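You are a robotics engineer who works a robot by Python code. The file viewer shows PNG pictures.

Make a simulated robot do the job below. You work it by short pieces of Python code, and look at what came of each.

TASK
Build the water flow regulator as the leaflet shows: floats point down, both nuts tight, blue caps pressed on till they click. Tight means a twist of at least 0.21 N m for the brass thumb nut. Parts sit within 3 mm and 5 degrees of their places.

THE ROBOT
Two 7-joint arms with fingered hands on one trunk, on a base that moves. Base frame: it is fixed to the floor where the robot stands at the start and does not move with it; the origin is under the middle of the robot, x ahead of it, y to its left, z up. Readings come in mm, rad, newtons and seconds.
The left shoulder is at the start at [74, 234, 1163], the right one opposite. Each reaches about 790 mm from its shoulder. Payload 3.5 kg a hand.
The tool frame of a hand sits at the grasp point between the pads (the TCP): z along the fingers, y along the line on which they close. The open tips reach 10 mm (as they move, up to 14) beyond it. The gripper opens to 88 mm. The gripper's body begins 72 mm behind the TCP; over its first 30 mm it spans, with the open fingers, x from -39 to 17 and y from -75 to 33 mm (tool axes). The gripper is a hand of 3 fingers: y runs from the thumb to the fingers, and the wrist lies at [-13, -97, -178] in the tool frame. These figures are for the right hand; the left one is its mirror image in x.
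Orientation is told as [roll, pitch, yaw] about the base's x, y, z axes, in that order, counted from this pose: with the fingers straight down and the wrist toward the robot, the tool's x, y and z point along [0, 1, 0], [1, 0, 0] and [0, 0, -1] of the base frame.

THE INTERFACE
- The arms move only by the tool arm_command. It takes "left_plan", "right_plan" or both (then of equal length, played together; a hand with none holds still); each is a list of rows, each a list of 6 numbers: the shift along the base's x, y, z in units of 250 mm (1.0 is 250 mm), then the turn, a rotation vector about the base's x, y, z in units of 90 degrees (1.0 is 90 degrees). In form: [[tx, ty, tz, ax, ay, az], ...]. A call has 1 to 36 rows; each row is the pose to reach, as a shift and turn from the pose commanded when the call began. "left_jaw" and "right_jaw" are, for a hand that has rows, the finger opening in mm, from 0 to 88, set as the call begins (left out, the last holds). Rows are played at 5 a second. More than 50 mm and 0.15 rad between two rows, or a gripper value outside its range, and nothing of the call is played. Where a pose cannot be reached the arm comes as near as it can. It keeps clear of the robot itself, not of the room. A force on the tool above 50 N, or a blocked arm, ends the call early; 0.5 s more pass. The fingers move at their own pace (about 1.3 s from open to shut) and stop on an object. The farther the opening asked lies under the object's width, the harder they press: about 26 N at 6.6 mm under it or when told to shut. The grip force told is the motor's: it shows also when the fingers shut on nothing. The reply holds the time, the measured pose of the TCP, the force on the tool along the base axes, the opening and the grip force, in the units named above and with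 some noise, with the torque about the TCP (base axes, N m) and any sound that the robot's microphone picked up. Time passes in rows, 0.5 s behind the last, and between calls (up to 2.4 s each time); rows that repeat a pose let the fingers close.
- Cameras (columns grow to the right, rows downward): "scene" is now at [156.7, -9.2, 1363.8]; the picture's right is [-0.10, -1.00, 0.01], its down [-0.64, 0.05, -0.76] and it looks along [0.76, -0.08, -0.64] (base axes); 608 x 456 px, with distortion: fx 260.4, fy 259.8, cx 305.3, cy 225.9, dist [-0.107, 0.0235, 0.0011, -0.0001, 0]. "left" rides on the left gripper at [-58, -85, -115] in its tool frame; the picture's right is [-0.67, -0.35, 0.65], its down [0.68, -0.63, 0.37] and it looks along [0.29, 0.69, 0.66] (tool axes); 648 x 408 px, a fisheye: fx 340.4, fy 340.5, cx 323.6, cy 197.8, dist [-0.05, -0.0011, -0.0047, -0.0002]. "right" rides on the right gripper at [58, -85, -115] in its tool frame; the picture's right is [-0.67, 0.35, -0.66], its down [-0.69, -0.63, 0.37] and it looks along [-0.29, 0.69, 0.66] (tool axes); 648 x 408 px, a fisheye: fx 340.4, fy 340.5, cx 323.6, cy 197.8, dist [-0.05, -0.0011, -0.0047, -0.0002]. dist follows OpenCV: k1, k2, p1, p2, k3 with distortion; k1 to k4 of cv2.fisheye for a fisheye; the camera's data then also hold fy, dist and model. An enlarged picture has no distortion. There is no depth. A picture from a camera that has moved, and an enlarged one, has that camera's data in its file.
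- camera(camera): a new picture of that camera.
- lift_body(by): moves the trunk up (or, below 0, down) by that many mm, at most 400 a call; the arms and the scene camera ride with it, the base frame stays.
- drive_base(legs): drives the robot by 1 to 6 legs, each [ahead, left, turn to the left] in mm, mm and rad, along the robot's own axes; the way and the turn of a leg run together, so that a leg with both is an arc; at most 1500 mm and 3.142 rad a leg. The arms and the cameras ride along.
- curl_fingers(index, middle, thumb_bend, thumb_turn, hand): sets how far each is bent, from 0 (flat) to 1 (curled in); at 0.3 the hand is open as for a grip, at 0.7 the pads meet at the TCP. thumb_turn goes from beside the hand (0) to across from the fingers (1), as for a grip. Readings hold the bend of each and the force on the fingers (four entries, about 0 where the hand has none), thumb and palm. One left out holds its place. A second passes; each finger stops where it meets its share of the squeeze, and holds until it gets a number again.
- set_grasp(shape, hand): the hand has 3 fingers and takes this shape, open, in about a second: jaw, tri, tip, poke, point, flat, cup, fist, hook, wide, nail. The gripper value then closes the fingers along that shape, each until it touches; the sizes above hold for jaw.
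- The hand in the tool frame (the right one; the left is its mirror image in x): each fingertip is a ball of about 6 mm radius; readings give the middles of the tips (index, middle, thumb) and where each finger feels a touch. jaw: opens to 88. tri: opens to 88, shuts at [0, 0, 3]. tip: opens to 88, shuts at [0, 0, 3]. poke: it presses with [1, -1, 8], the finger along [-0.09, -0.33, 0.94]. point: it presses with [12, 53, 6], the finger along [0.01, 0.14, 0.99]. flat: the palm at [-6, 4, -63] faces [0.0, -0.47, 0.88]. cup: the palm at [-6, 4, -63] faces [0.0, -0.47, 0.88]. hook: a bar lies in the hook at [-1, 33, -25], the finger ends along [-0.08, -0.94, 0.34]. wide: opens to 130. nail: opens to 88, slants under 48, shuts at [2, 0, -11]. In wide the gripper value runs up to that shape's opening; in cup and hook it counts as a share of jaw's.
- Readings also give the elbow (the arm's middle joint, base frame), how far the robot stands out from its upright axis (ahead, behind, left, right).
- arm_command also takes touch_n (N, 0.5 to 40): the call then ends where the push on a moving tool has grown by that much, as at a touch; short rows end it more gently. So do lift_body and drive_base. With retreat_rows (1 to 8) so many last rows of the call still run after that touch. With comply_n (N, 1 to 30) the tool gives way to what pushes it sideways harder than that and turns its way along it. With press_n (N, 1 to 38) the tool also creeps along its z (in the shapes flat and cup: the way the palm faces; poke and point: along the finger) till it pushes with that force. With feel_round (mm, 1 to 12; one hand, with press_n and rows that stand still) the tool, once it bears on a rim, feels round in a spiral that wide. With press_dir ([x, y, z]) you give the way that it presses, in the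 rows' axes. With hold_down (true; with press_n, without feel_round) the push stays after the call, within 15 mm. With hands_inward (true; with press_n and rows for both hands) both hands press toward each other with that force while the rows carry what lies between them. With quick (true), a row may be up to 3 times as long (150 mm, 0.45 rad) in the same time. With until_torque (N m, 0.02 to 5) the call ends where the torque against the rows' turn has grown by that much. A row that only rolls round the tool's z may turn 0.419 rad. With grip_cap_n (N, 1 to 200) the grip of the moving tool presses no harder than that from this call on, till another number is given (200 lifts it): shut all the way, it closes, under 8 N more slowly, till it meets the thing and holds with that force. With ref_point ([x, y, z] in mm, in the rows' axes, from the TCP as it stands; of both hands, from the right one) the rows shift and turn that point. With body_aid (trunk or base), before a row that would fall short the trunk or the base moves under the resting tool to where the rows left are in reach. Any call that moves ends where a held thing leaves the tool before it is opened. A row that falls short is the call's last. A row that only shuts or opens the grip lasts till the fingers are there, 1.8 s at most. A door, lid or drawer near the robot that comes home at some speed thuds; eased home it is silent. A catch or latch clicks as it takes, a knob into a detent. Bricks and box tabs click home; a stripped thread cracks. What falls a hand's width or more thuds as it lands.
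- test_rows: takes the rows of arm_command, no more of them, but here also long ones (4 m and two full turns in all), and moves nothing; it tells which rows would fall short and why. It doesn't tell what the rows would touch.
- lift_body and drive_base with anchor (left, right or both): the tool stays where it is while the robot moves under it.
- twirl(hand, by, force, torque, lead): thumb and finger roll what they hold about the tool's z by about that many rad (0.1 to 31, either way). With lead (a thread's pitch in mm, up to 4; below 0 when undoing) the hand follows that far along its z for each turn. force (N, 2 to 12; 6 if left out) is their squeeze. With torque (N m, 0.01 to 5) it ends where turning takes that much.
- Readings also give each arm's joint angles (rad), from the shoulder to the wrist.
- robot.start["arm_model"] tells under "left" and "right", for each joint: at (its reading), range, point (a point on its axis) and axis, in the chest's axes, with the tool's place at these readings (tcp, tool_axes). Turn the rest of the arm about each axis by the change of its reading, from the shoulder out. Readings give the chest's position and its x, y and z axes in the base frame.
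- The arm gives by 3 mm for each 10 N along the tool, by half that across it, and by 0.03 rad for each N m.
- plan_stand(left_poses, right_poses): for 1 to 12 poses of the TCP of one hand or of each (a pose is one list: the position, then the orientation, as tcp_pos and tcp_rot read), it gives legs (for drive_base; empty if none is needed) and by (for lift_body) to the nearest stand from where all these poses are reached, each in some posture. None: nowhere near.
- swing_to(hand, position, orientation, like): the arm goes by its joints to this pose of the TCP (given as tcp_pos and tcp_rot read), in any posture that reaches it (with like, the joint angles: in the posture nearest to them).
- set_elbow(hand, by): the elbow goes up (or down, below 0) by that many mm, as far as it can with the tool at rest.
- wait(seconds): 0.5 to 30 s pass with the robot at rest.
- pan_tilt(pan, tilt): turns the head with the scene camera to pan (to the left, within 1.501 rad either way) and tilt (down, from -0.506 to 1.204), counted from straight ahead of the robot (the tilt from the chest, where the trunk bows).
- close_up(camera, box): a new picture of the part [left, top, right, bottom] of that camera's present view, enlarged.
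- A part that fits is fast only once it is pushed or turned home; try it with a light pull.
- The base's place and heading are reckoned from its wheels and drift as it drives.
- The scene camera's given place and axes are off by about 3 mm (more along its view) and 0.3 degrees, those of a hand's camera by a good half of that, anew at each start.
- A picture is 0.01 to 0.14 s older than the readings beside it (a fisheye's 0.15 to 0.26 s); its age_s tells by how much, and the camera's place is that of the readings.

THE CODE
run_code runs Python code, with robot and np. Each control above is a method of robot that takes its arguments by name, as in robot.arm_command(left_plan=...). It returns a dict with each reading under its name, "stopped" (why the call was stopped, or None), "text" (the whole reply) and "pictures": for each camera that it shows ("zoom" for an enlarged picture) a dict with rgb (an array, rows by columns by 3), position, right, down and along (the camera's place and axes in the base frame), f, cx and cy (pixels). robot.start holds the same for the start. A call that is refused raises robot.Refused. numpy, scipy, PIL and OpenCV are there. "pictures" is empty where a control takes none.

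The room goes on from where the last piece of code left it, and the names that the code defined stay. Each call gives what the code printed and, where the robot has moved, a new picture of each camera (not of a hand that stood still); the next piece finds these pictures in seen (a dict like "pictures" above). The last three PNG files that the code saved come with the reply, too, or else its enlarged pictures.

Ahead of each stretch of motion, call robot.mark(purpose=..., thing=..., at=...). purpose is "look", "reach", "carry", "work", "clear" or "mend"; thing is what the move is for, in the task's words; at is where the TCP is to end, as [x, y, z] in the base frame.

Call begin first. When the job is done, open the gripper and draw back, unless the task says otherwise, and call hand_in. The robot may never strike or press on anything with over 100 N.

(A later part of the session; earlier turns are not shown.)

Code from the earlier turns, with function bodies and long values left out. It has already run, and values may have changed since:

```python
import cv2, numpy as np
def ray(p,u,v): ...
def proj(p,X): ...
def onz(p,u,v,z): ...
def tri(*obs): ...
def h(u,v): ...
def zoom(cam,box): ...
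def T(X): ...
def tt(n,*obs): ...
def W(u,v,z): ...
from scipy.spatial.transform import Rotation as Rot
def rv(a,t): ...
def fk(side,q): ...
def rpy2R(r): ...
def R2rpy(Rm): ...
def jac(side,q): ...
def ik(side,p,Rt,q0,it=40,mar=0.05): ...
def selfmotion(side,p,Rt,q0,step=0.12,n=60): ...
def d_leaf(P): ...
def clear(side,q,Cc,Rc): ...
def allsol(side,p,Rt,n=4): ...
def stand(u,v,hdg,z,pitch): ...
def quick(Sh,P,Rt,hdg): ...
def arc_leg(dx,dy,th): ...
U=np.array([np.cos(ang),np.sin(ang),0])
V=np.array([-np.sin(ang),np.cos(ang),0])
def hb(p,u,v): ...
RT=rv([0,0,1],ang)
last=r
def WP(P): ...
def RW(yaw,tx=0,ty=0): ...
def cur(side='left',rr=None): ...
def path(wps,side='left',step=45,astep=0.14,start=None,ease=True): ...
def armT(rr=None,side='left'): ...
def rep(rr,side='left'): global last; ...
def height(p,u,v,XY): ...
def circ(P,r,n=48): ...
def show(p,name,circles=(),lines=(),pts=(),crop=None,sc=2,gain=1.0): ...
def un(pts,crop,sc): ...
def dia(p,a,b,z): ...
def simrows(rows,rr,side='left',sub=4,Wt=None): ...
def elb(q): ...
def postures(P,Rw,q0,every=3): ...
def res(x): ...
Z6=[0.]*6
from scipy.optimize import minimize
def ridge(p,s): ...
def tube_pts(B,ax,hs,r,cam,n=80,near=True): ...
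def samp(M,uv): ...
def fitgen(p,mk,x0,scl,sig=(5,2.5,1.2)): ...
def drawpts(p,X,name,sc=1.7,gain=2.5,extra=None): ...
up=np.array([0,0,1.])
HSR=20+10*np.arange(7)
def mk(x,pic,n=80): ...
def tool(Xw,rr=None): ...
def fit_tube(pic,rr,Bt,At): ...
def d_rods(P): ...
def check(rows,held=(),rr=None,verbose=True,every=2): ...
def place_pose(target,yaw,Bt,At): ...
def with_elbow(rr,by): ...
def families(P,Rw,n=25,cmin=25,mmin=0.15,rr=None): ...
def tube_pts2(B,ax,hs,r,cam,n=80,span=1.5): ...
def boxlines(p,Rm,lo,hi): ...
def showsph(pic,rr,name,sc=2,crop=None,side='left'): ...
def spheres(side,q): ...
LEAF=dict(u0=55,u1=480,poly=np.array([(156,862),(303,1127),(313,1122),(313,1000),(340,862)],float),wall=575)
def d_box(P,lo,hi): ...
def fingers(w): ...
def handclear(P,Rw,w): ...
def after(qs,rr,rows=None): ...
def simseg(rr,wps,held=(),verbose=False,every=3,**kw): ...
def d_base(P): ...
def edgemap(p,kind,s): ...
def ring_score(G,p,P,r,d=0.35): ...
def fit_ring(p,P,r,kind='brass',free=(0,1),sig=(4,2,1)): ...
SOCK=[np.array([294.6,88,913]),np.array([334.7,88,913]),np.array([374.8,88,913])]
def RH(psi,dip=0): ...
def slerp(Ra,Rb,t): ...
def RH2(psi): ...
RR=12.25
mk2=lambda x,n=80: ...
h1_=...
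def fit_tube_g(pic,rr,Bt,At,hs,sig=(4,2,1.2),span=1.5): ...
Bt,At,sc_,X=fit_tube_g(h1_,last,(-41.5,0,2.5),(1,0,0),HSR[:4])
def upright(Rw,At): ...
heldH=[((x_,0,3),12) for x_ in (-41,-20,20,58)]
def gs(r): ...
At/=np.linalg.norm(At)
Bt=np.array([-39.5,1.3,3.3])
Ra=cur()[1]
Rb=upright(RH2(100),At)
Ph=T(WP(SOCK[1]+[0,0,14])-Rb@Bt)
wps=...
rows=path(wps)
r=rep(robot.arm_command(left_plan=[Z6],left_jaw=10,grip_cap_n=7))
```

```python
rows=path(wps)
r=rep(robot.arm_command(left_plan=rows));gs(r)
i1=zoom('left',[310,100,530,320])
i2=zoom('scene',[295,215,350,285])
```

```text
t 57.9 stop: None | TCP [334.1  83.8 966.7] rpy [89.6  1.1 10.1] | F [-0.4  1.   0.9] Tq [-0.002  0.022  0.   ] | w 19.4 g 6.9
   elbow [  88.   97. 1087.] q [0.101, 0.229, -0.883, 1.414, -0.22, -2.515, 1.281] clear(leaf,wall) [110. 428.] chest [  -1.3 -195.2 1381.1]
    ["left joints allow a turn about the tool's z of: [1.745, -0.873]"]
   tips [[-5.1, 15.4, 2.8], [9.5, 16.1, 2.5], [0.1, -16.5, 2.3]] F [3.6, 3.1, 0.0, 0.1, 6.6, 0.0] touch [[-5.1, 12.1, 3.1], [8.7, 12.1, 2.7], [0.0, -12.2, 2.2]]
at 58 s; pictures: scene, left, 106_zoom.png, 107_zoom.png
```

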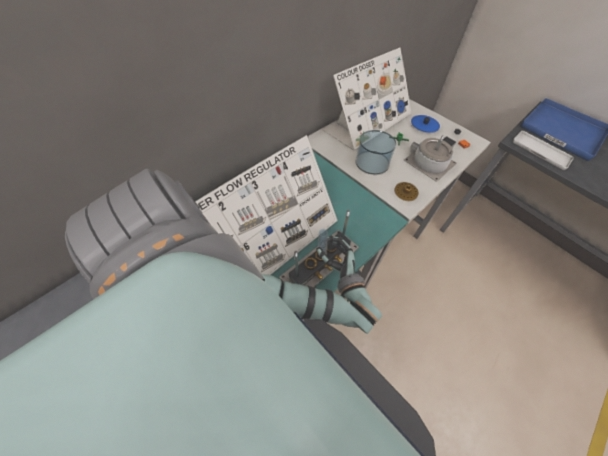

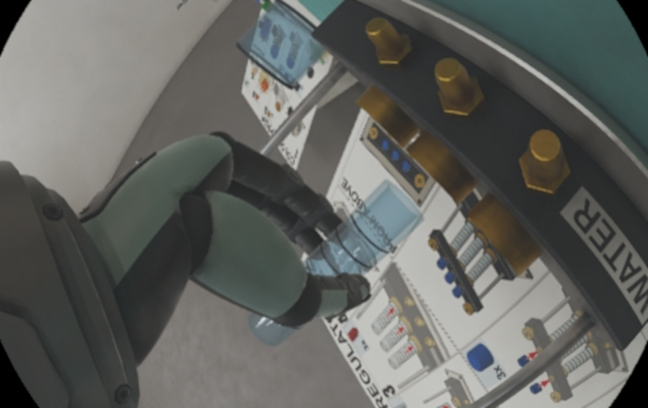

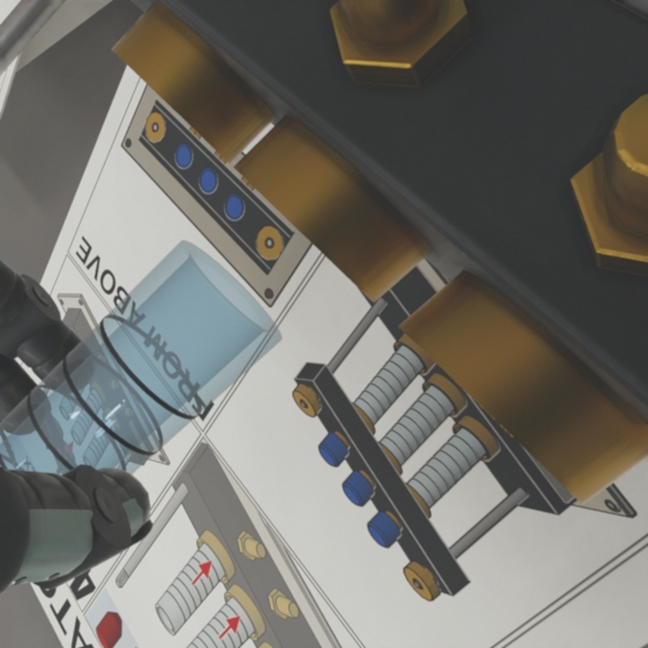

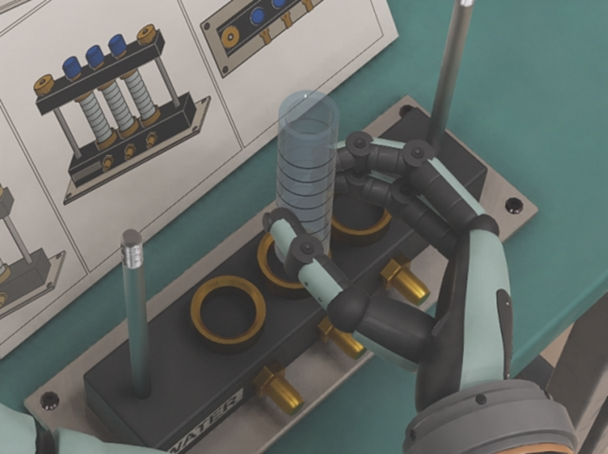

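```python
r12=last
x,s_=fit_ring(i2,(290.3,90.7,913),16.5,free=(0,1));print('s1 in scene',x,s_);bias=SOCK[0]-x[:3];print(bias)
def shifted(pic,b):
    q=dict(pic);q['position']=pic['position']+RT@b;return q
i2s=shifted(i2,bias)
print('rod1 top',T(onz(i2s,131,236,1043)),'rod1 foot',T(onz(i2s,141,392,903)))
p,Rm=cur();B0=T(p+Rm@Bt)
def joint_fit(pics,B0,hss,a0=(0,0),sig=(4,2,1.2)):
    x=np.array([*B0,*a0],float);scl=np.array([1,1,1,.01,.01])
    for s in sig:
        Ms=[ridge(pc,s if pc['rgb'].shape[0]>500 else s*0.6) for pc in pics]
        def f(y):
            xx=x+y*scl
            return -sum(samp(M,proj(pc,tube_pts2(W(*xx[:3]),up+U*xx[3]+V*xx[4],hs,RR,pc['position'],50,1.7))).mean()/M.max() for M,pc,hs in zip(Ms,pics,hss))
        o=minimize(f,np.zeros(5),method='Nelder-Mead',options=dict(initial_simplex=np.vstack([np.zeros(5),np.eye(5)*s/4]),xatol=1e-3,fatol=1e-6,maxiter=3000));x=x+o.x*scl
    return x,-o.fun
print(B0)
x,s_=joint_fit([i1,i2s],B0,[HSR[:3],HSR[3:]]);print(x,s_)
for nm,pc in (('o1',i1),('o2',i2s)):
    X=tube_pts2(W(*x[:3]),up+U*x[3]+V*x[4],[0,*HSR,100],RR,pc['position'],24,3.1)
    drawpts(pc,X,nm,gain=1.5,extra=np.concatenate([circ(s,16.5) for s in SOCK]+[circ(s-[0,0,12],16.5) for s in SOCK]))
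```

```text
s1 in scene [289.601  90.192 913.     16.5  ] 15.80649126264088
[ 4.999 -2.192  0.   ]
rod1 top [ 244.169   87.587 1043.   ] rod1 foot [243.45   86.964 903.   ]
[334.058  86.791 927.157]
[335.674  83.567 927.969  -0.001   0.062] 1.0669840848291694
at 58 s; pictures: o1.png, o2.png
```

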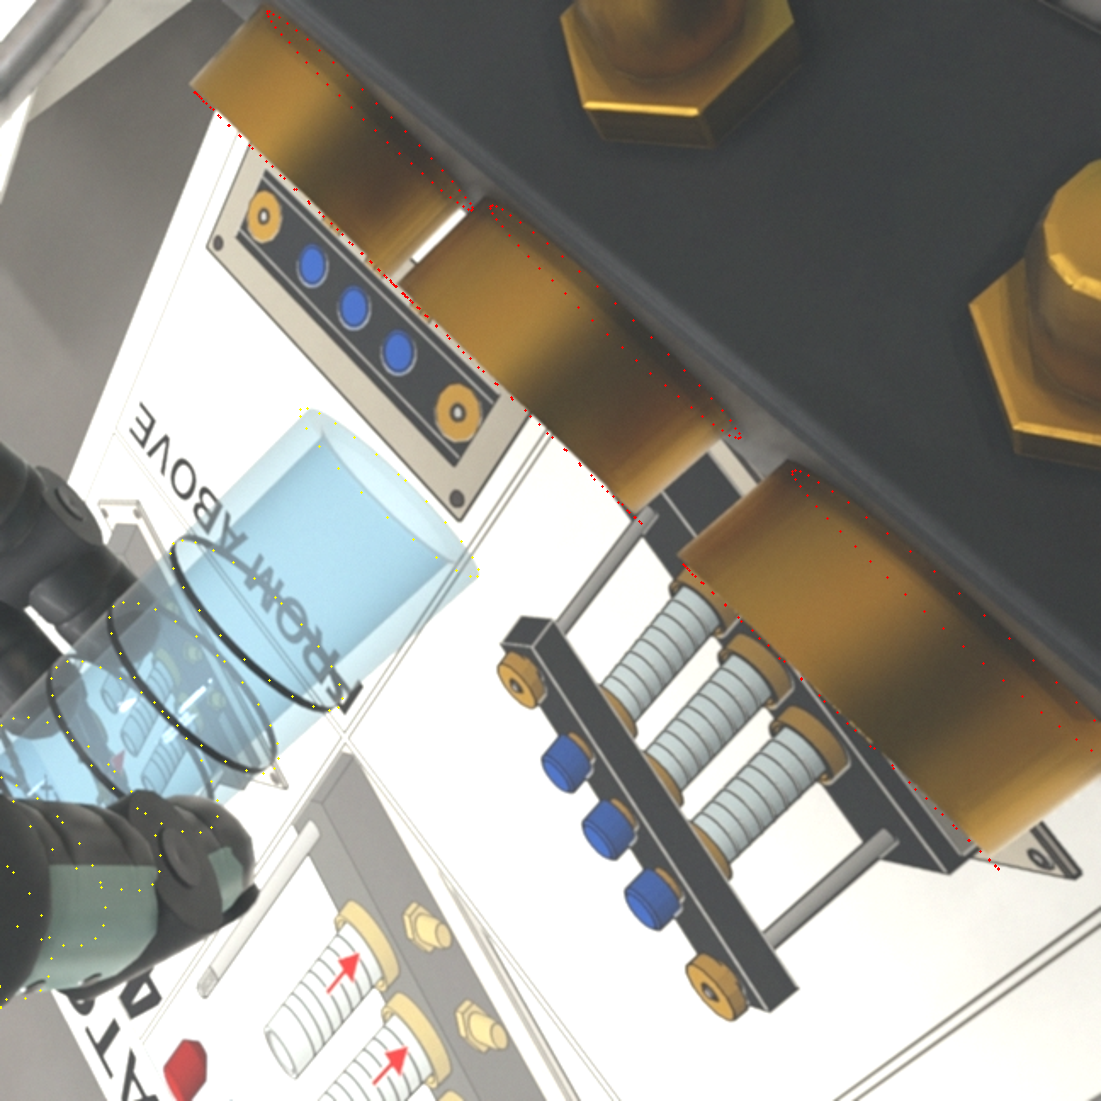

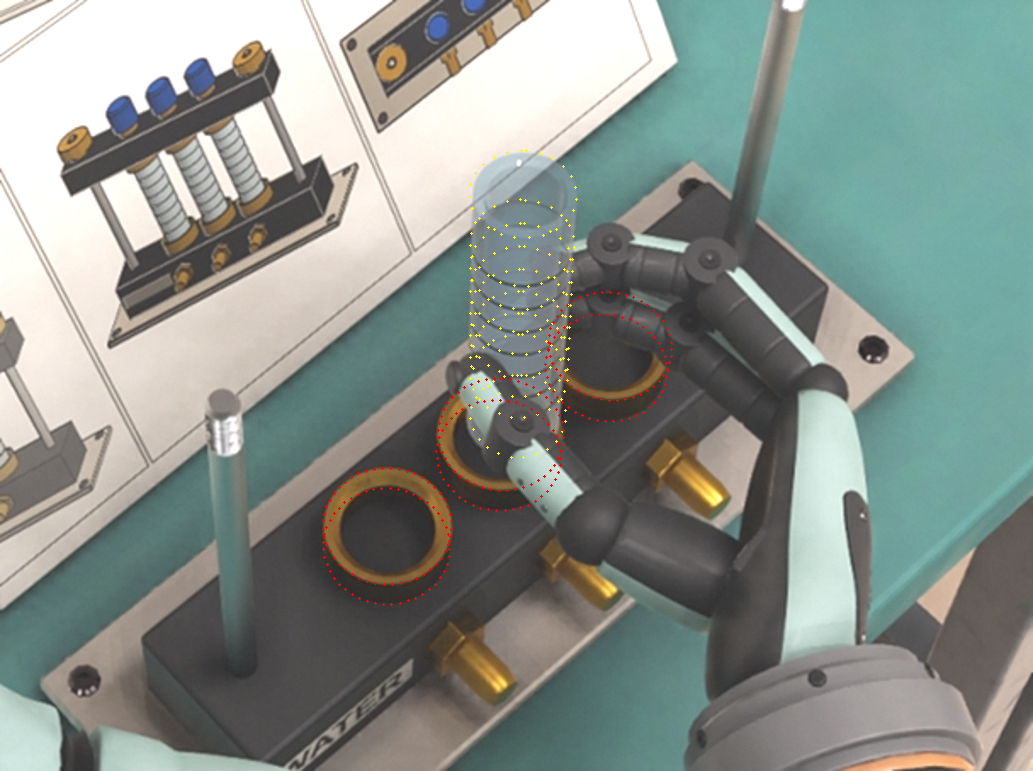

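```python
i1s=shifted(i1,np.array([-1.25,0.65,0]))
x,s_=joint_fit([i1s,i2s],x[:3],[HSR[:3],HSR[3:]],a0=x[3:]);print(x,s_)
p,Rm=cur();a=up+U*x[3]+V*x[4];At=Rm.T@a/np.linalg.norm(a);Bt=tool(W(*x[:3]));print(Bt,At)
Rb=upright(Rm,At)
def at(B): return T(WP(B)-Rb@Bt)
robot.mark(purpose='carry',thing='tube into the middle socket',at=list(WP(at(SOCK[1]-[0,0,12]))))
rows=path([(at(SOCK[1]+[0,0,6]),Rb)],step=6,ease=False)+path([(at(SOCK[1]+[0,0,2]),Rb)],step=100,ease=False)
r=rep(robot.arm_command(left_plan=rows));gs(r)
print('foot at',T(cur()[0]+cur()[1]@Bt))
i1=zoom('left',[310,120,510,320])
i2=zoom('scene',[295,215,350,285])
i1s=shifted(i1,np.array([-1.25,0.65,0]));x,s_=fit_ring(i2,(290.3,90.7,913),16.5,free=(0,1));i2s=shifted(i2,SOCK[0]-x[:3])
x,s_=joint_fit([i1s,i2s],T(cur()[0]+cur()[1]@Bt),[HSR[:3],HSR[3:]]);print(x,s_)
```

```text
[334.34   84.388 927.946   0.017   0.051] 1.086753957995965
[-38.733   1.141   0.878] [0.999 0.005 0.039]
t 58.8 stop: None | TCP [333.8  85.3 954.2] rpy [92.2 -0.6 10.1] | F [-0.1 -0.5 -0.3] Tq [-0.022 -0.002  0.   ] | w 19.4 g 7.0
   elbow [  91.   83. 1088.] q [0.115, 0.197, -0.887, 1.288, -0.26, -2.499, 1.342] clear(leaf,wall) [118. 438.] chest [  -1.4 -195.2 1381.1]
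    ["left joints allow a turn about the tool's z of: [1.92, -0.698]"]
   tips [[-5.1, 15.4, 2.8], [9.5, 16.1, 2.5], [0.1, -16.5, 2.3]] F [3.5, 3.2, 0.1, 0.0, 6.8, 0.0] touch [[-4.6, 12.5, 2.9], [9.2, 11.9, 3.9], [0.5, -12.8, 2.9]]
foot at [334.905  87.938 915.542]
[333.647  89.09  914.825   0.011  -0.016] 1.0489243426603272
at 59 s; pictures: scene, left, 110_zoom.png, 111_zoom.png
```

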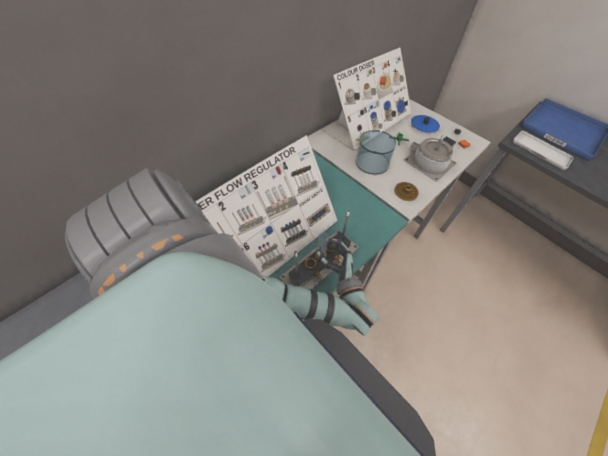

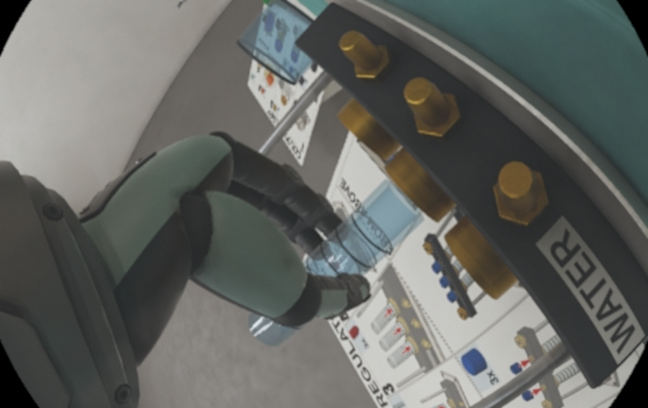

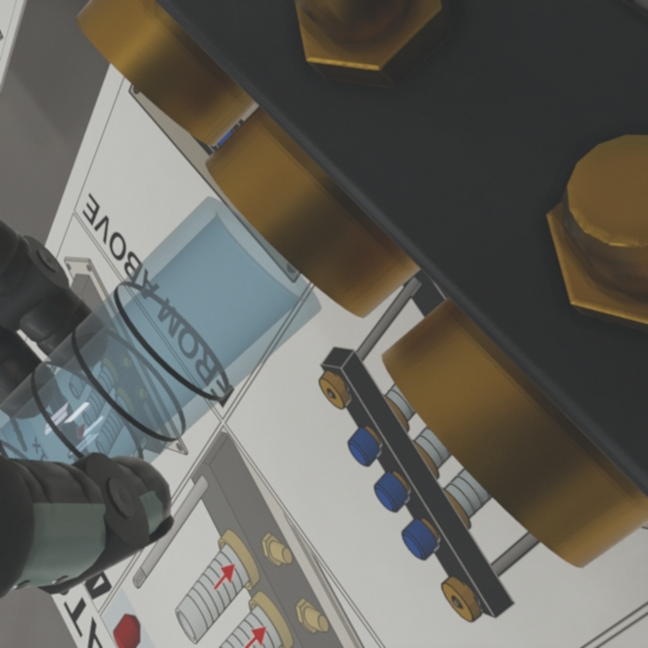

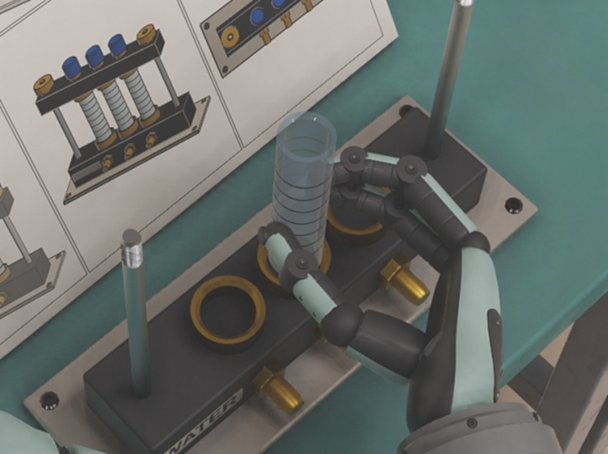

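```python
def rel(d,n=None,step=5):
    d=np.array(d,float);n=n or max(1,int(np.ceil(np.linalg.norm(d)/step)))
    return [[float(a) for a in np.r_[RT@d*(k/n)/250,0,0,0]] for k in range(1,n+1)]
r=rep(robot.arm_command(left_plan=rel((0,0,-16),step=2.5),touch_n=2.5));gs(r)
print('foot at',T(cur()[0]+cur()[1]@Bt))
i1=zoom('left',[310,120,510,320])
i2=zoom('scene',[295,215,350,285])
i1s=shifted(i1,np.array([-.6,0.3,0]));x,s_=fit_ring(i2,(290.3,90.7,913),16.5,free=(0,1));i2s=shifted(i2,SOCK[0]-x[:3])
x,s_=joint_fit([i1s,i2s],T(cur()[0]+cur()[1]@Bt),[HSR[:3],HSR[3:]]);print(x,s_)
```

```text
t 60.9 stop: stopped in row 7 (left hand): the force on the tool changed by as much as was asked; the commanded pose now lies on the row's line, as far along as the tool got | TCP [334.2  88.7 940.2] rpy [92.  -0.5 10.1] | F [ 1.1 -0.3 -0.5] Tq [0.017 0.01  0.   ] | w 19.0 g 7.7
   elbow [  95.   80. 1084.] q [0.122, 0.178, -0.885, 1.218, -0.272, -2.468, 1.37] clear(leaf,wall) [114. 443.] chest [  -1.5 -194.8 1381. ]
    ["left joints allow a turn about the tool's z of: [1.92, -0.698]", "stopped in row 7 (left hand): the force on the tool changed by as much as was asked; the commanded pose now lies on the row's line, as far along as the tool got"]
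   tips [[-5.1, 15.4, 2.8], [10.7, 15.5, 3.8], [0.1, -16.5, 2.3]] F [3.5, 2.6, 0.0, 0.0, 6.4, 0.0] touch [[-4.2, 11.5, 3.3], [9.2, 11.1, 3.6], [0.0, -12.2, 2.4]]
foot at [335.28   91.215 901.534]
[335.705  88.668 901.571  -0.02   -0.001] 1.0342718893448715
at 61 s; pictures: scene, left, 114_zoom.png, 115_zoom.png
```

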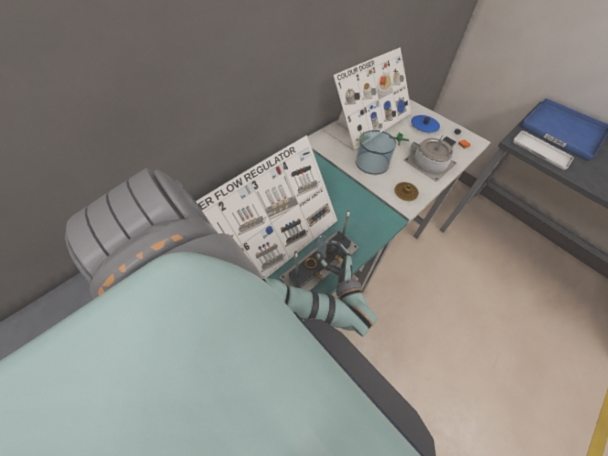

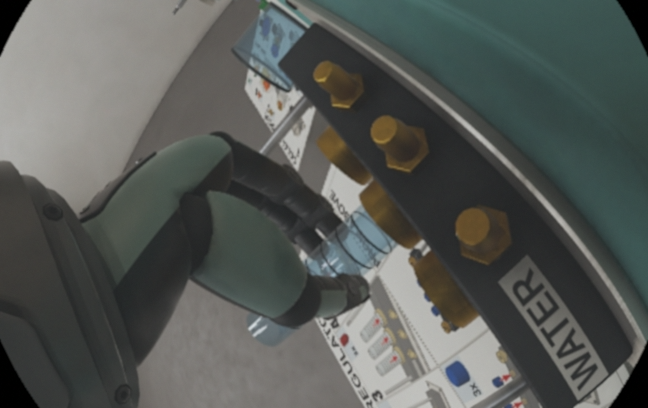

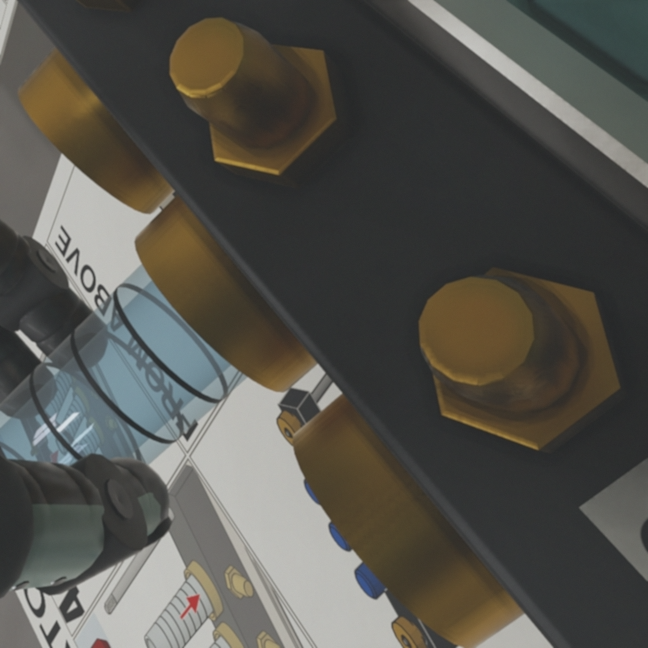

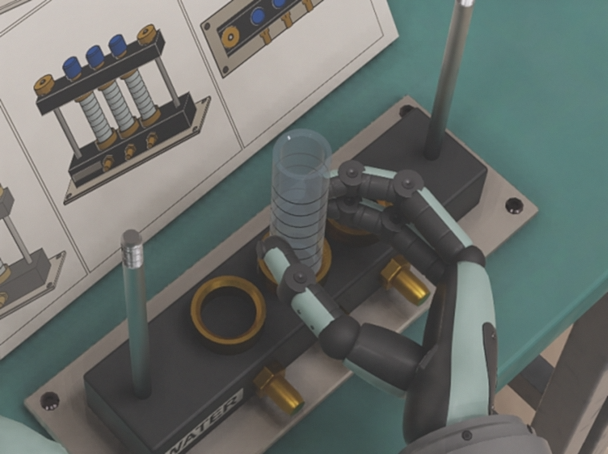

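```python
Ra=cur()[1];p0=T(cur()[0]);zt=RT.T@Ra[:,2]
Rv=RW(30)
wps=[(p0-zt*40+[0,0,3],Ra),(p0-zt*62+[0,0,70],slerp(Ra,Rv,0.2)),((350,40,1110),slerp(Ra,Rv,0.7)),((335,140,1175),RW(15)),((240,330,1200),RW(0)),((140,455,1160),RW(5)),((113.5,471.5,1060),RW(10)),((113.5,471.5,1005),RW(10))]
rows=path(wps);qs=check(rows,every=2)
```

```text
0 [335.  66. 941.] elb [  98.   57. 1086.] [ 0.14  0.12 -0.88  1.16 -0.28 -2.49  1.38] leaf,wall,rod,held [133. 462.  59.  67.] lim 0.38
2 [341.  29. 987.] elb [  92.   46. 1084.] [ 0.12  0.07 -0.82  1.44 -0.25 -2.55  1.32] leaf,wall,rod,held [148. 473.  84.  76.] lim 0.31
4 [ 343.   27. 1031.] elb [  82.   48. 1083.] [ 0.08  0.07 -0.74  1.76 -0.19 -2.56  1.26] leaf,wall,rod,held [145. 471.  80.  76.] lim 0.3
6 [ 346.   30. 1064.] elb [  77.   40. 1082.] [ 0.06  0.04 -0.63  1.99 -0.11 -2.55  1.24] leaf,wall,rod,held [152. 473.  83.  75.] lim 0.31
8 [ 347.   35. 1095.] elb [  75.   25. 1082.] [ 0.05 -0.02 -0.49  2.2  -0.01 -2.53  1.19] leaf,wall,rod,held [165. 473.  98.  81.] lim 0.31
10 [ 346.   52. 1129.] elb [  79.    8. 1085.] [ 0.05 -0.1  -0.28  2.43  0.2  -2.52  1.07] leaf,wall,rod,held [182. 473. 121.  96.] lim 0.09
12 [ 345.   62. 1137.] elb [  82.    4. 1086.] [ 0.06 -0.12 -0.19  2.48  0.28 -2.52  1.01] leaf,wall,rod,held [186. 473. 126. 100.] lim 0.03
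14 [ 345.   62. 1137.] elb [  82.    4. 1086.] [ 0.06 -0.12 -0.19  2.48  0.28 -2.52  1.01] leaf,wall,rod,held [186. 473. 126. 100.] lim 0.03
16 [ 281.  256. 1196.] elb [  51.  207. 1126.] [-0.01  0.49  0.9   2.41  2.17 -2.84  1.18] leaf,wall,rod,held [ 27. 266. 183.  61.] lim 0.02
18 [ 236.  331. 1201.] elb [  24.  229. 1141.] [-0.08  0.56  1.15  2.21  2.33 -2.84  0.92] leaf,wall,rod,held [ 22. 187. 220.  56.] lim 0.02
20 [ 186.  401. 1190.] elb [   6.  240. 1152.] [-0.12  0.61  1.34  1.99  2.32 -2.84  0.68] leaf,wall,rod,held [ 27. 120. 241.  89.] lim 0.02
22 [ 133.  457. 1154.] elb [  10.  239. 1150.] [-0.09  0.6   1.52  1.77  2.16 -2.84  0.39] leaf,wall,rod,held [ 24.  70. 238. 127.] lim 0.02
24 [ 111.  470. 1071.] elb [  90.  213. 1135.] [ 0.2   0.5   1.81  1.65  1.67 -2.84 -0.09] leaf,wall,rod,held [  1.  63. 160. 137.] lim 0.02
26 [ 111.  471. 1006.] elb [  98.  197. 1127.] [ 0.23  0.44  1.89  1.52  1.26 -2.45 -0.58] leaf,wall,rod,held [-21.  63. 142. 135.] lim 0.42
rows 27 worst leaf,wall,rod/held,limit [-20.62  62.8   50.32   0.02]
at 61 s; pictures: none, as the robot has not moved
```

```python
TUBES=[]
def d_tubes(P):
    P=np.atleast_2d(P)
    return np.min([np.hypot(np.hypot(P[:,0]-s[0],P[:,1]-s[1]),np.maximum(P[:,2]-990,0))-13 for s in SOCK],axis=0)
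def qik(P,Rw,q0,rr=None):
    Cc,Rc=armT(rr);return ik('left',Rc.T@(np.array(P,float)-Cc),Rc.T@RT.T@Rw,q0,100)
def jcheck(q0,q1,held=(),rr=None,n=16,verbose=True):
    Cc,Rc=armT(rr);worst=[1e9]*3
    for t in np.linspace(0,1,n+1):
        q=np.array(q0)*(1-t)+np.array(q1)*t;p,Rm,pts,_=fk('left',q);c=clear('left',q,Cc,Rc)
        S_,r_=spheres('left',q);Pw=S_@Rc.T+Cc;cr=(np.minimum(d_rods(Pw),d_tubes(Pw))-r_).min()
        H=np.array([Cc+Rc@(p+Rm@np.array(h_)) for h_,_ in list(held)+[((0,30,3),12),((0,-30,3),10)]]);rad=np.array([a for _,a in list(held)]+[12,10])
        ch=(np.minimum(np.minimum(d_leaf(H),d_rods(H)),np.minimum(d_tubes(H),LEAF['wall']-H[:,1]))-rad).min()
        worst=np.minimum(worst,[c[0],c[1],min(cr,ch)])
        if verbose and round(t*n)%2==0: print(round(t,2),(Cc+Rc@p).round(0),'z',(Rc@Rm[:,2]).round(2),'elb',(Cc+Rc@pts[3]).round(0),np.round([*c,cr,ch]))
    return np.round(worst)
f=simseg(last,wps[:1]+[(p0-zt*62+[0,0,70],slerp(Ra,Rv,0.2))]);qa=f['left_joint angles']
for P in ((140,455,1170),(113.5,465,1130)):
    qb=qik(P,RW(10),[-0.9,0.8,1.1,1.7,2.2,-1.5,-0.3]);print(qb.round(2))
    print(jcheck(qa,qb))
    g=dict(last);g['left_joint angles']=qb;g['left_tcp_pos']=WP(P);g['left_tcp_rot']=R2rpy(RW(10))
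    g=simseg(g,[((113.5,471.5,1060),None),((113.5,471.5,955),None)]);print(g['left_joint angles'].round(2),elb(g['left_joint angles']))
```

```text
rows 5 worst leaf,wall,rod/held,limit [129.76 459.22  57.21   0.3 ]
[-0.96  0.87  1.09  1.8   1.98 -1.39 -0.09]
0.0 [ 342.   27. 1009.] z [-0.21  0.94 -0.28] elb [  87.   48. 1083.] [146. 471.  69.  30.]
0.12 [287. 112. 927.] z [-0.49  0.8  -0.35] elb [  50.   84. 1082.] [ 76. 435. -23.   7.]
0.25 [216. 180. 876.] z [-0.71  0.58 -0.4 ] elb [  10.  119. 1089.] [-15. 391. -24.  -7.]
0.38 [150. 234. 856.] z [-0.82  0.33 -0.47] elb [ -31.  152. 1106.] [-22. 328.  18. -10.]
0.5 [105. 283. 865.] z [-0.82  0.09 -0.57] elb [ -70.  182. 1132.] [-40. 267. 105. -10.]
0.62 [ 84. 334. 901.] z [-0.71 -0.07 -0.7 ] elb [-106.  208. 1166.] [-37. 196. 185.  -8.]
0.75 [ 86. 386. 965.] z [-0.52 -0.13 -0.85] elb [-135.  230. 1207.] [-16. 134. 264.  50.]
0.88 [ 106.  431. 1057.] z [-0.27 -0.09 -0.96] elb [-157.  249. 1254.] [ 76.  95. 338. 100.]
1.0 [ 140.  455. 1170.] z [-0.  0. -1.] elb [-170.  263. 1302.] [149.  78. 356. 103.]
[-44.  78. -27.]
rows 6 worst leaf,wall,rod/held,limit [ 63.69  61.8  126.3    0.22]
[-0.6   0.59  0.85  1.37  1.72 -1.23 -0.65] [-119.339  218.797 1183.929]
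[-0.91  0.78  1.05  1.73  1.95 -1.4  -0.22]
0.0 [ 342.   27. 1009.] z [-0.21  0.94 -0.28] elb [  87.   48. 1083.] [146. 471.  69.  30.]
0.12 [289. 107. 927.] z [-0.49  0.8  -0.35] elb [  52.   81. 1082.] [ 80. 438. -26.   6.]
0.25 [219. 170. 873.] z [-0.7   0.59 -0.39] elb [  14.  112. 1087.] [-12. 402. -25.  -3.]
0.38 [154. 219. 849.] z [-0.82  0.35 -0.45] elb [ -25.  142. 1101.] [-20. 345.   5. -10.]
0.5 [107. 264. 851.] z [-0.83  0.11 -0.55] elb [ -63.  170. 1123.] [-36. 283.  94. -10.]
0.62 [ 83. 313. 880.] z [-0.73 -0.07 -0.68] elb [ -99.  194. 1152.] [-39. 208. 176. -10.]
0.75 [ 79. 368. 935.] z [-0.54 -0.15 -0.83] elb [-130.  216. 1189.] [-16. 141. 255.  29.]
0.88 [  90.  423. 1019.] z [-0.28 -0.12 -0.95] elb [-155.  233. 1230.] [ 47.  94. 332.  94.]
1.0 [ 113.  465. 1130.] z [-0.  0. -1.] elb [-173.  247. 1275.] [136.  68. 355.  93.]
[-44.  68. -39.]
rows 5 worst leaf,wall,rod/held,limit [ 63.73  61.77 126.29   0.29]
[-0.59  0.58  0.86  1.37  1.71 -1.25 -0.65] [-117.56   217.411 1181.453]
at 61 s; pictures: none, as the robot has not moved
```

```python
Rv=RW(5)
wp1=[(p0-zt*40+[0,0,3],Ra),(p0-zt*66+[5,0,70],slerp(Ra,Rv,0.2)),((385,30,1090),slerp(Ra,Rv,0.65)),((400,80,1135),Rv)]
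f=simseg(last,wp1,verbose=True,every=3)
wp2=[((350,220,1185),RW(0)),((245,360,1195),RW(0)),((140,460,1150),RW(7)),((113.5,471.5,1060),RW(10)),((113.5,471.5,1005),RW(10))]
for by in (120,170,220):
    g=with_elbow(f,by);print(by,g['left_joint angles'].round(2),elb(g['left_joint angles']).round(0));g=simseg(g,wp2,verbose=(by==170),every=2);print(g['left_joint angles'].round(2),elb(g['left_joint angles']).round(0))
```

```text
0 [335.  67. 942.] elb [  98.   57. 1086.] [ 0.14  0.12 -0.88  1.16 -0.28 -2.49  1.38] leaf,wall,rod,held [132. 462.  59.  67.] lim 0.38
3 [ 348.   23. 1011.] elb [  91.   60. 1084.] [ 0.11  0.12 -0.83  1.65 -0.17 -2.53  1.21] leaf,wall,rod,held [136. 459.  87.  74.] lim 0.34
6 [ 368.   25. 1061.] elb [  94.   68. 1085.] [ 0.11  0.13 -0.65  2.03  0.04 -2.46  1.07] leaf,wall,rod,held [130. 451.  83.  60.] lim 0.4
9 [ 385.   32. 1099.] elb [  99.   55. 1086.] [ 0.12  0.07 -0.36  2.27  0.33 -2.4   0.95] leaf,wall,rod,held [141. 464.  92.  62.] lim 0.24
12 [ 396.   71. 1131.] elb [ 118.   30. 1090.] [ 0.18 -0.06  0.15  2.38  0.81 -2.43  0.81] leaf,wall,rod,held [165. 466.  87.  67.] lim 0.13
13 [ 397.   79. 1136.] elb [ 125.   25. 1093.] [ 0.21 -0.08  0.26  2.38  0.91 -2.47  0.8 ] leaf,wall,rod,held [171. 448.  84.  70.] lim 0.13
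rows 14 worst leaf,wall,rod/held,limit [129.51 447.65  58.68   0.13]
120 [ 0.22  0.97 -0.29  2.38  1.22 -1.94  1.55] [ 121.  285. 1216.]
rows 16 worst leaf,wall,rod/held,limit [45.78 62.84 45.39  0.12]
[-0.48  0.49  1.13  1.52  1.65 -1.63 -0.46] [ -95.  201. 1155.]
170 [ 0.31  1.14 -0.43  2.39  1.2  -1.78  1.63] [ 131.  309. 1263.]
0 [ 393.   98. 1145.] elb [ 113.  321. 1281.] [ 0.24  1.22 -0.35  2.39  1.23 -1.69  1.55] leaf,wall,rod,held [ 99. 198. 123.  80.] lim 0.12
2 [ 368.  173. 1175.] elb [  33.  346. 1346.] [-0.22  1.45  0.15  2.36  1.37 -1.34  1.18] leaf,wall,rod,held [140. 173. 177. 116.] lim 0.16
4 [ 331.  248. 1189.] elb [ -41.  334. 1326.] [-0.58  1.28  0.6   2.27  1.57 -1.33  0.77] leaf,wall,rod,held [100. 185. 234.  60.] lim 0.25
6 [ 279.  316. 1195.] elb [ -97.  311. 1306.] [-0.75  1.1   0.86  2.16  1.77 -1.39  0.44] leaf,wall,rod,held [ 94. 202. 281.  46.] lim 0.35
8 [ 223.  380. 1194.] elb [-131.  289. 1296.] [-0.83  0.97  1.01  2.01  1.93 -1.47  0.15] leaf,wall,rod,held [117. 139. 332.  76.] lim 0.32
10 [ 164.  438. 1172.] elb [-151.  269. 1281.] [-0.85  0.87  1.08  1.83  1.98 -1.52 -0.05] leaf,wall,rod,held [139.  88. 354. 113.] lim 0.3
12 [ 119.  467. 1111.] elb [-157.  243. 1245.] [-0.8   0.73  1.05  1.7   1.9  -1.49 -0.23] leaf,wall,rod,held [121.  65. 349. 134.] lim 0.36
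14 [ 111.  471. 1027.] elb [-137.  221. 1200.] [-0.67  0.61  0.98  1.56  1.76 -1.41 -0.43] leaf,wall,rod,held [ 70.  63. 334. 138.] lim 0.48
15 [ 111.  470. 1006.] elb [-130.  217. 1190.] [-0.63  0.58  0.96  1.51  1.73 -1.39 -0.49] leaf,wall,rod,held [ 64.  63. 328. 135.] lim 0.52
rows 16 worst leaf,wall,rod/held,limit [64.23 62.84 45.37  0.12]
[-0.63  0.58  0.96  1.51  1.73 -1.39 -0.49] [-129.  217. 1189.]
220 [ 0.45  1.3  -0.64  2.4   1.16 -1.62  1.72] [ 142.  323. 1314.]
rows 16 worst leaf,wall,rod/held,limit [64.38 62.72 45.44  0.09]
[ 0.43  1.86 -2.11  1.51  1.1   0.89  0.3 ] [  44.  342. 1441.]
at 61 s; pictures: none, as the robot has not moved
```

```python
robot.mark(purpose='clear',thing='first tube in the middle socket',at=list(W(400,80,1135)))
rows=[Z6,Z6]+path(wp1)
r=rep(robot.arm_command(left_plan=rows,left_jaw=48))
robot.mark(purpose='reach',thing='second tube',at=list(W(113.5,471.5,955)))
r=rep(robot.set_elbow(hand='left',by=175))
rows=path(wp2);qs=check(rows,every=3)
i2=zoom('scene',[295,215,350,285])
```

```text
t 65.9 stop: None | TCP [ 399.5   78.2 1137.5] rpy [0.3 0.1 4.9] | F [ 0.5  0.1 -1.1] Tq [-0.029  0.029 -0.01 ] | w 46.2 g 0.1
   elbow [ 123.   54. 1093.] q [0.188, 0.014, 0.199, 2.384, 0.986, -2.482, 0.918] clear(leaf,wall) [146. 449.] chest [  -1.5 -194.8 1381.6]
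    ["left joints allow a turn about the tool's z of: [5.411, -0.698]"]
t 67.7 stop: None | TCP [ 399.6   78.9 1137.2] rpy [ 0.3 -0.2  5. ] | F [ 0.7 -0.6 -0.2] Tq [0.026 0.016 0.04 ] | w 46.2 g 0.1
   elbow [ 134.  310. 1263.] q [0.305, 1.138, -0.429, 2.395, 1.194, -1.794, 1.635] clear(leaf,wall) [ 80. 210.] chest [  -0.8 -194.3 1381.3]
0 [ 394.   98. 1146.] elb [ 113.  321. 1280.] [ 0.24  1.21 -0.34  2.4   1.23 -1.7   1.55] leaf,wall,rod,held [ 98. 198. 125.  81.] lim 0.11
3 [ 352.  212. 1184.] elb [  -6.  343. 1337.] [-0.45  1.37  0.42  2.31  1.47 -1.31  0.96] leaf,wall,rod,held [117. 176. 207.  86.] lim 0.2
6 [ 280.  318. 1194.] elb [ -96.  311. 1305.] [-0.75  1.09  0.86  2.16  1.77 -1.39  0.43] leaf,wall,rod,held [ 94. 200. 281.  46.] lim 0.35
9 [ 195.  411. 1185.] elb [-142.  279. 1288.] [-0.84  0.92  1.06  1.92  1.97 -1.5   0.04] leaf,wall,rod,held [128. 110. 354.  95.] lim 0.31
12 [ 120.  468. 1111.] elb [-155.  244. 1245.] [-0.79  0.73  1.06  1.69  1.9  -1.49 -0.24] leaf,wall,rod,held [121.  64. 349. 135.] lim 0.36
15 [ 112.  472. 1005.] elb [-129.  218. 1190.] [-0.63  0.58  0.96  1.5   1.73 -1.39 -0.5 ] leaf,wall,rod,held [ 65.  62. 327. 136.] lim 0.52
rows 16 worst leaf,wall,rod/held,limit [65.22 61.59 44.67  0.11]
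at 68 s; pictures: scene, left, 119_zoom.png
```

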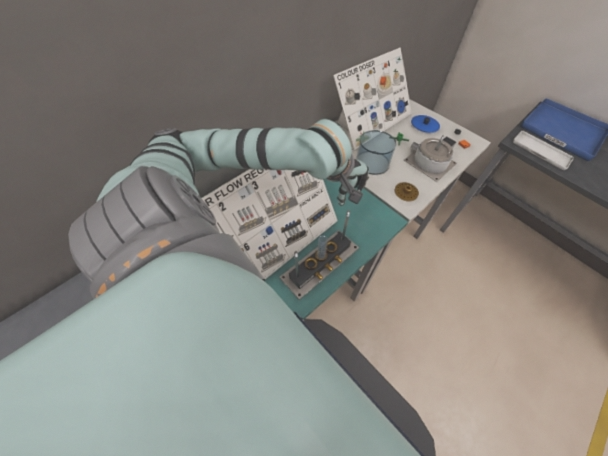

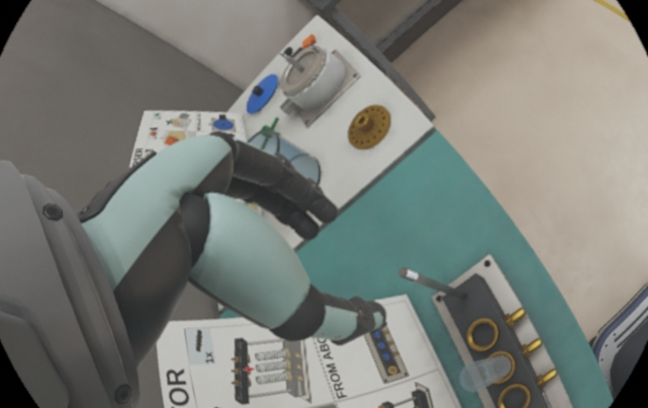

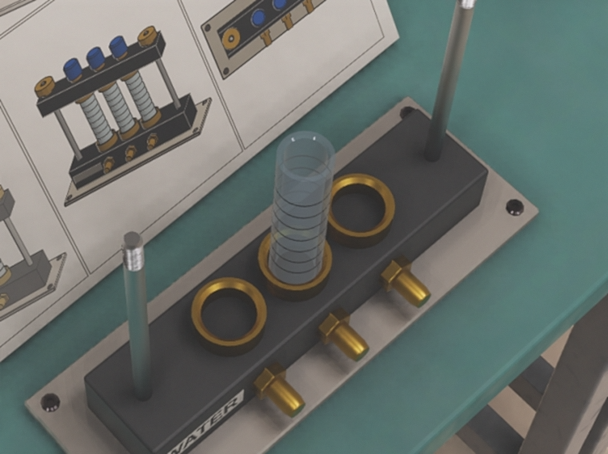

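```python
r=rep(robot.arm_command(left_plan=path(wp2[:3])))
rows=path(wp2[3:]);qs=check(rows+[],verbose=False)
Cc,Rc=armT();cl=min(min(clear('left',q,Cc,Rc)) for q in simrows(path(wp2[3:]+[((113.5,471.5,955),None)]),last));print(cl)
if cl>25:
    r=rep(robot.arm_command(left_plan=rows))
    b1=zoom('left',[290,170,500,380])
    for c0 in ((113.5,471.5),):
        x,s_=fitgen(b1,lambda x:tube_pts2(W(*x),up,HSR,RR,b1['position'],60,1.8),[*c0,866],[1,1,1]);print(x,s_)
    drawpts(b1,tube_pts2(W(*x),up,[0,*HSR,100],RR,b1['position'],20,1.8),'o1')
```

```text
t 70.5 stop: None | TCP [ 138.   460.3 1147.4] rpy [-0.2  0.1  6.9] | F [ 0.1 -0.2 -0.3] Tq [-0.009 -0.005  0.   ] | w 46.2 g 0.0
   elbow [-157.  258. 1270.] q [-0.845, 0.813, 1.084, 1.747, 1.976, -1.513, -0.152] clear(leaf,wall) [146.  68.] chest [  -3.6 -192.9 1381. ]
    ["left joints allow a turn about the tool's z of: [1.396, -2.094]"]
rows 5 worst leaf,wall,rod/held,limit [ 66.12  61.33 131.01   0.33]
61.34751853732803
t 72.6 stop: None | TCP [ 114.5  468.9 1007.3] rpy [ 0.1  0.1 10. ] | F [-0.1 -0.9 -0.2] Tq [ 0.022  0.002 -0.01 ] | w 46.2 g 0.0
   elbow [-129.  218. 1193.] q [-0.649, 0.588, 0.946, 1.531, 1.728, -1.37, -0.476] clear(leaf,wall) [62. 65.] chest [  -2.7 -193.9 1380.5]
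    ["left joints allow a turn about the tool's z of: [3.665, -3.665]"]
[235.446 603.518 500.593] 0.2000032666656633
at 73 s; pictures: scene, left, o1.png
```

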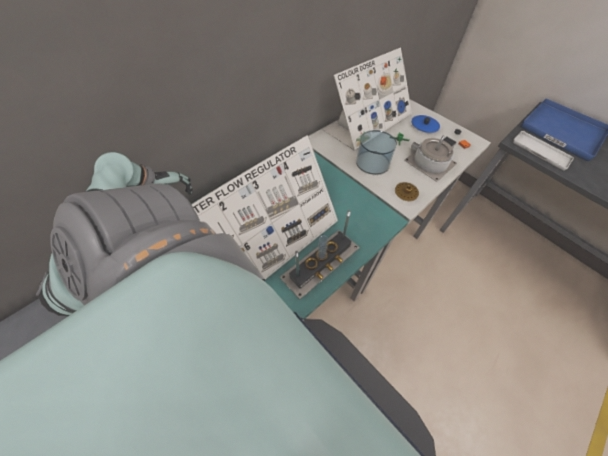

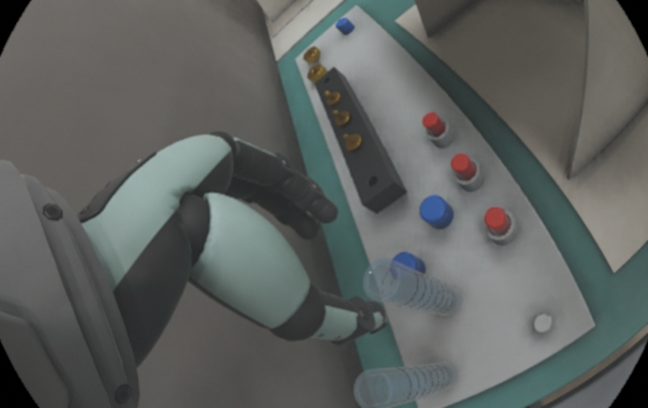

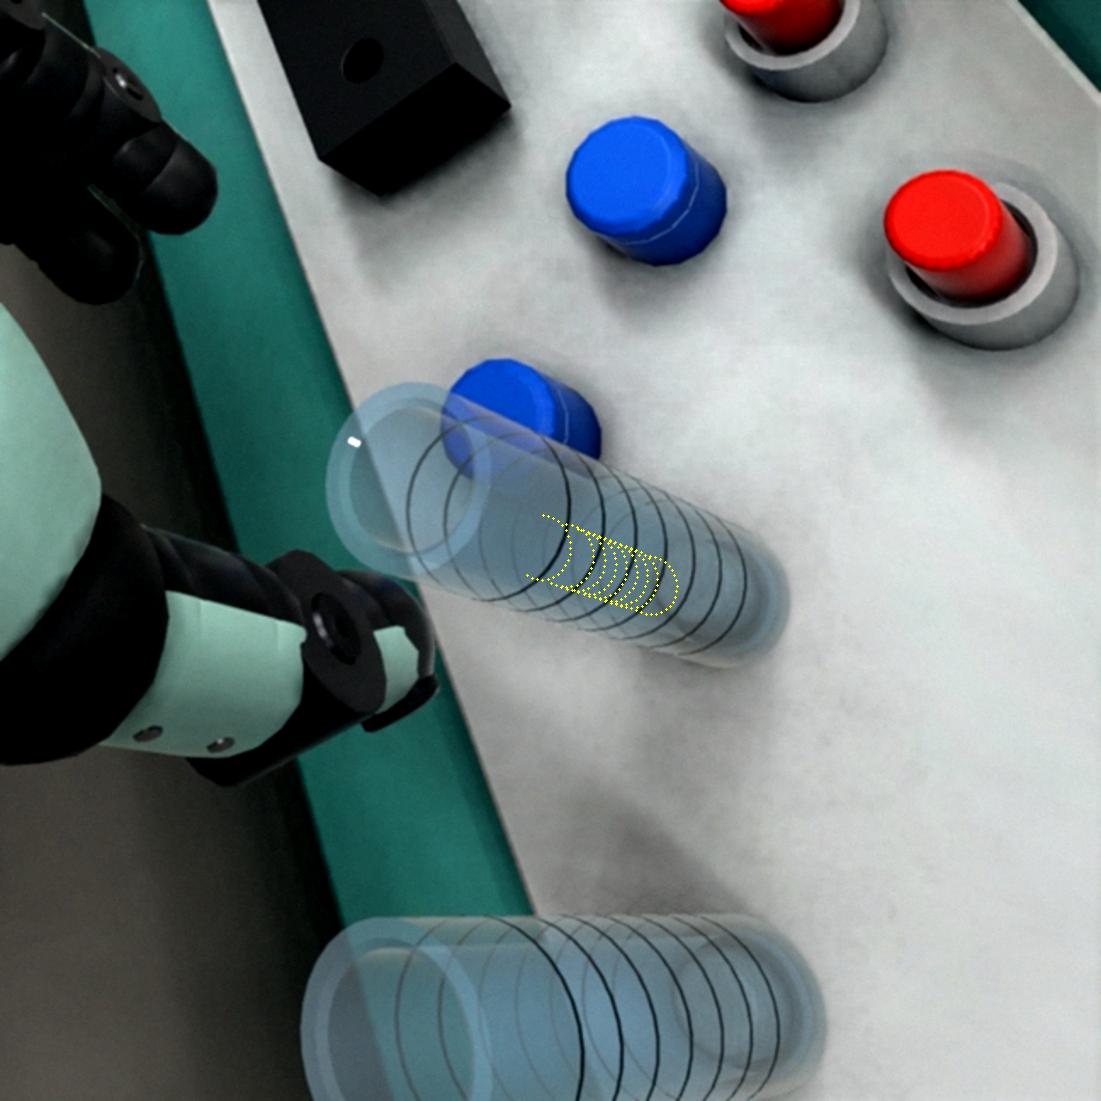

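```python
def fit_standing(pic,c0,z=866.):
    M=ridge(pic,1.5);mk=lambda x,zz=z:tube_pts2(W(x[0],x[1],zz),up,HSR,RR,pic['position'],60,1.8)
    g=max(((samp(M,proj(pic,mk((c0[0]+a,c0[1]+b)))).mean(),a,b) for a in np.arange(-5,5.1,.7) for b in np.arange(-5,5.1,.7)))
    x,s_=fitgen(pic,mk,[c0[0]+g[1],c0[1]+g[2]],[.5,.5],sig=(1.2,))
    x3,s3=fitgen(pic,lambda x:mk(x,x[2]),[*x,z],[.5,.5,.5],sig=(1.2,))
    return x,s_,x3,s3
print(fit_standing(b1,(113.5,471.5)))
xB=fit_standing(b1,(113.5,471.5))[0]
drawpts(b1,tube_pts2(W(*xB,866),up,[0,*HSR,100],RR,b1['position'],20,1.8),'o1')
print('A',fit_standing(b1,(58.5,497)))
r13=last;k1=zoom('left',[400,95,540,255]);k2=zoom('left',[290,20,420,220]);kB=b1
print('peg',T(onz(seen['left'],542,322,878)))
```

```text
(array([116.328, 471.09 ]), np.float64(0.29214192346649537), array([114.979, 469.639, 870.357]), np.float64(0.3159276129698673))
A (array([ 59.8  , 497.072]), np.float64(0.26770765697932974), array([ 59.738, 495.836, 868.774]), np.float64(0.28131955525737484))
peg [ 60.039 409.239 878.   ]
at 73 s; pictures: o1.png
```

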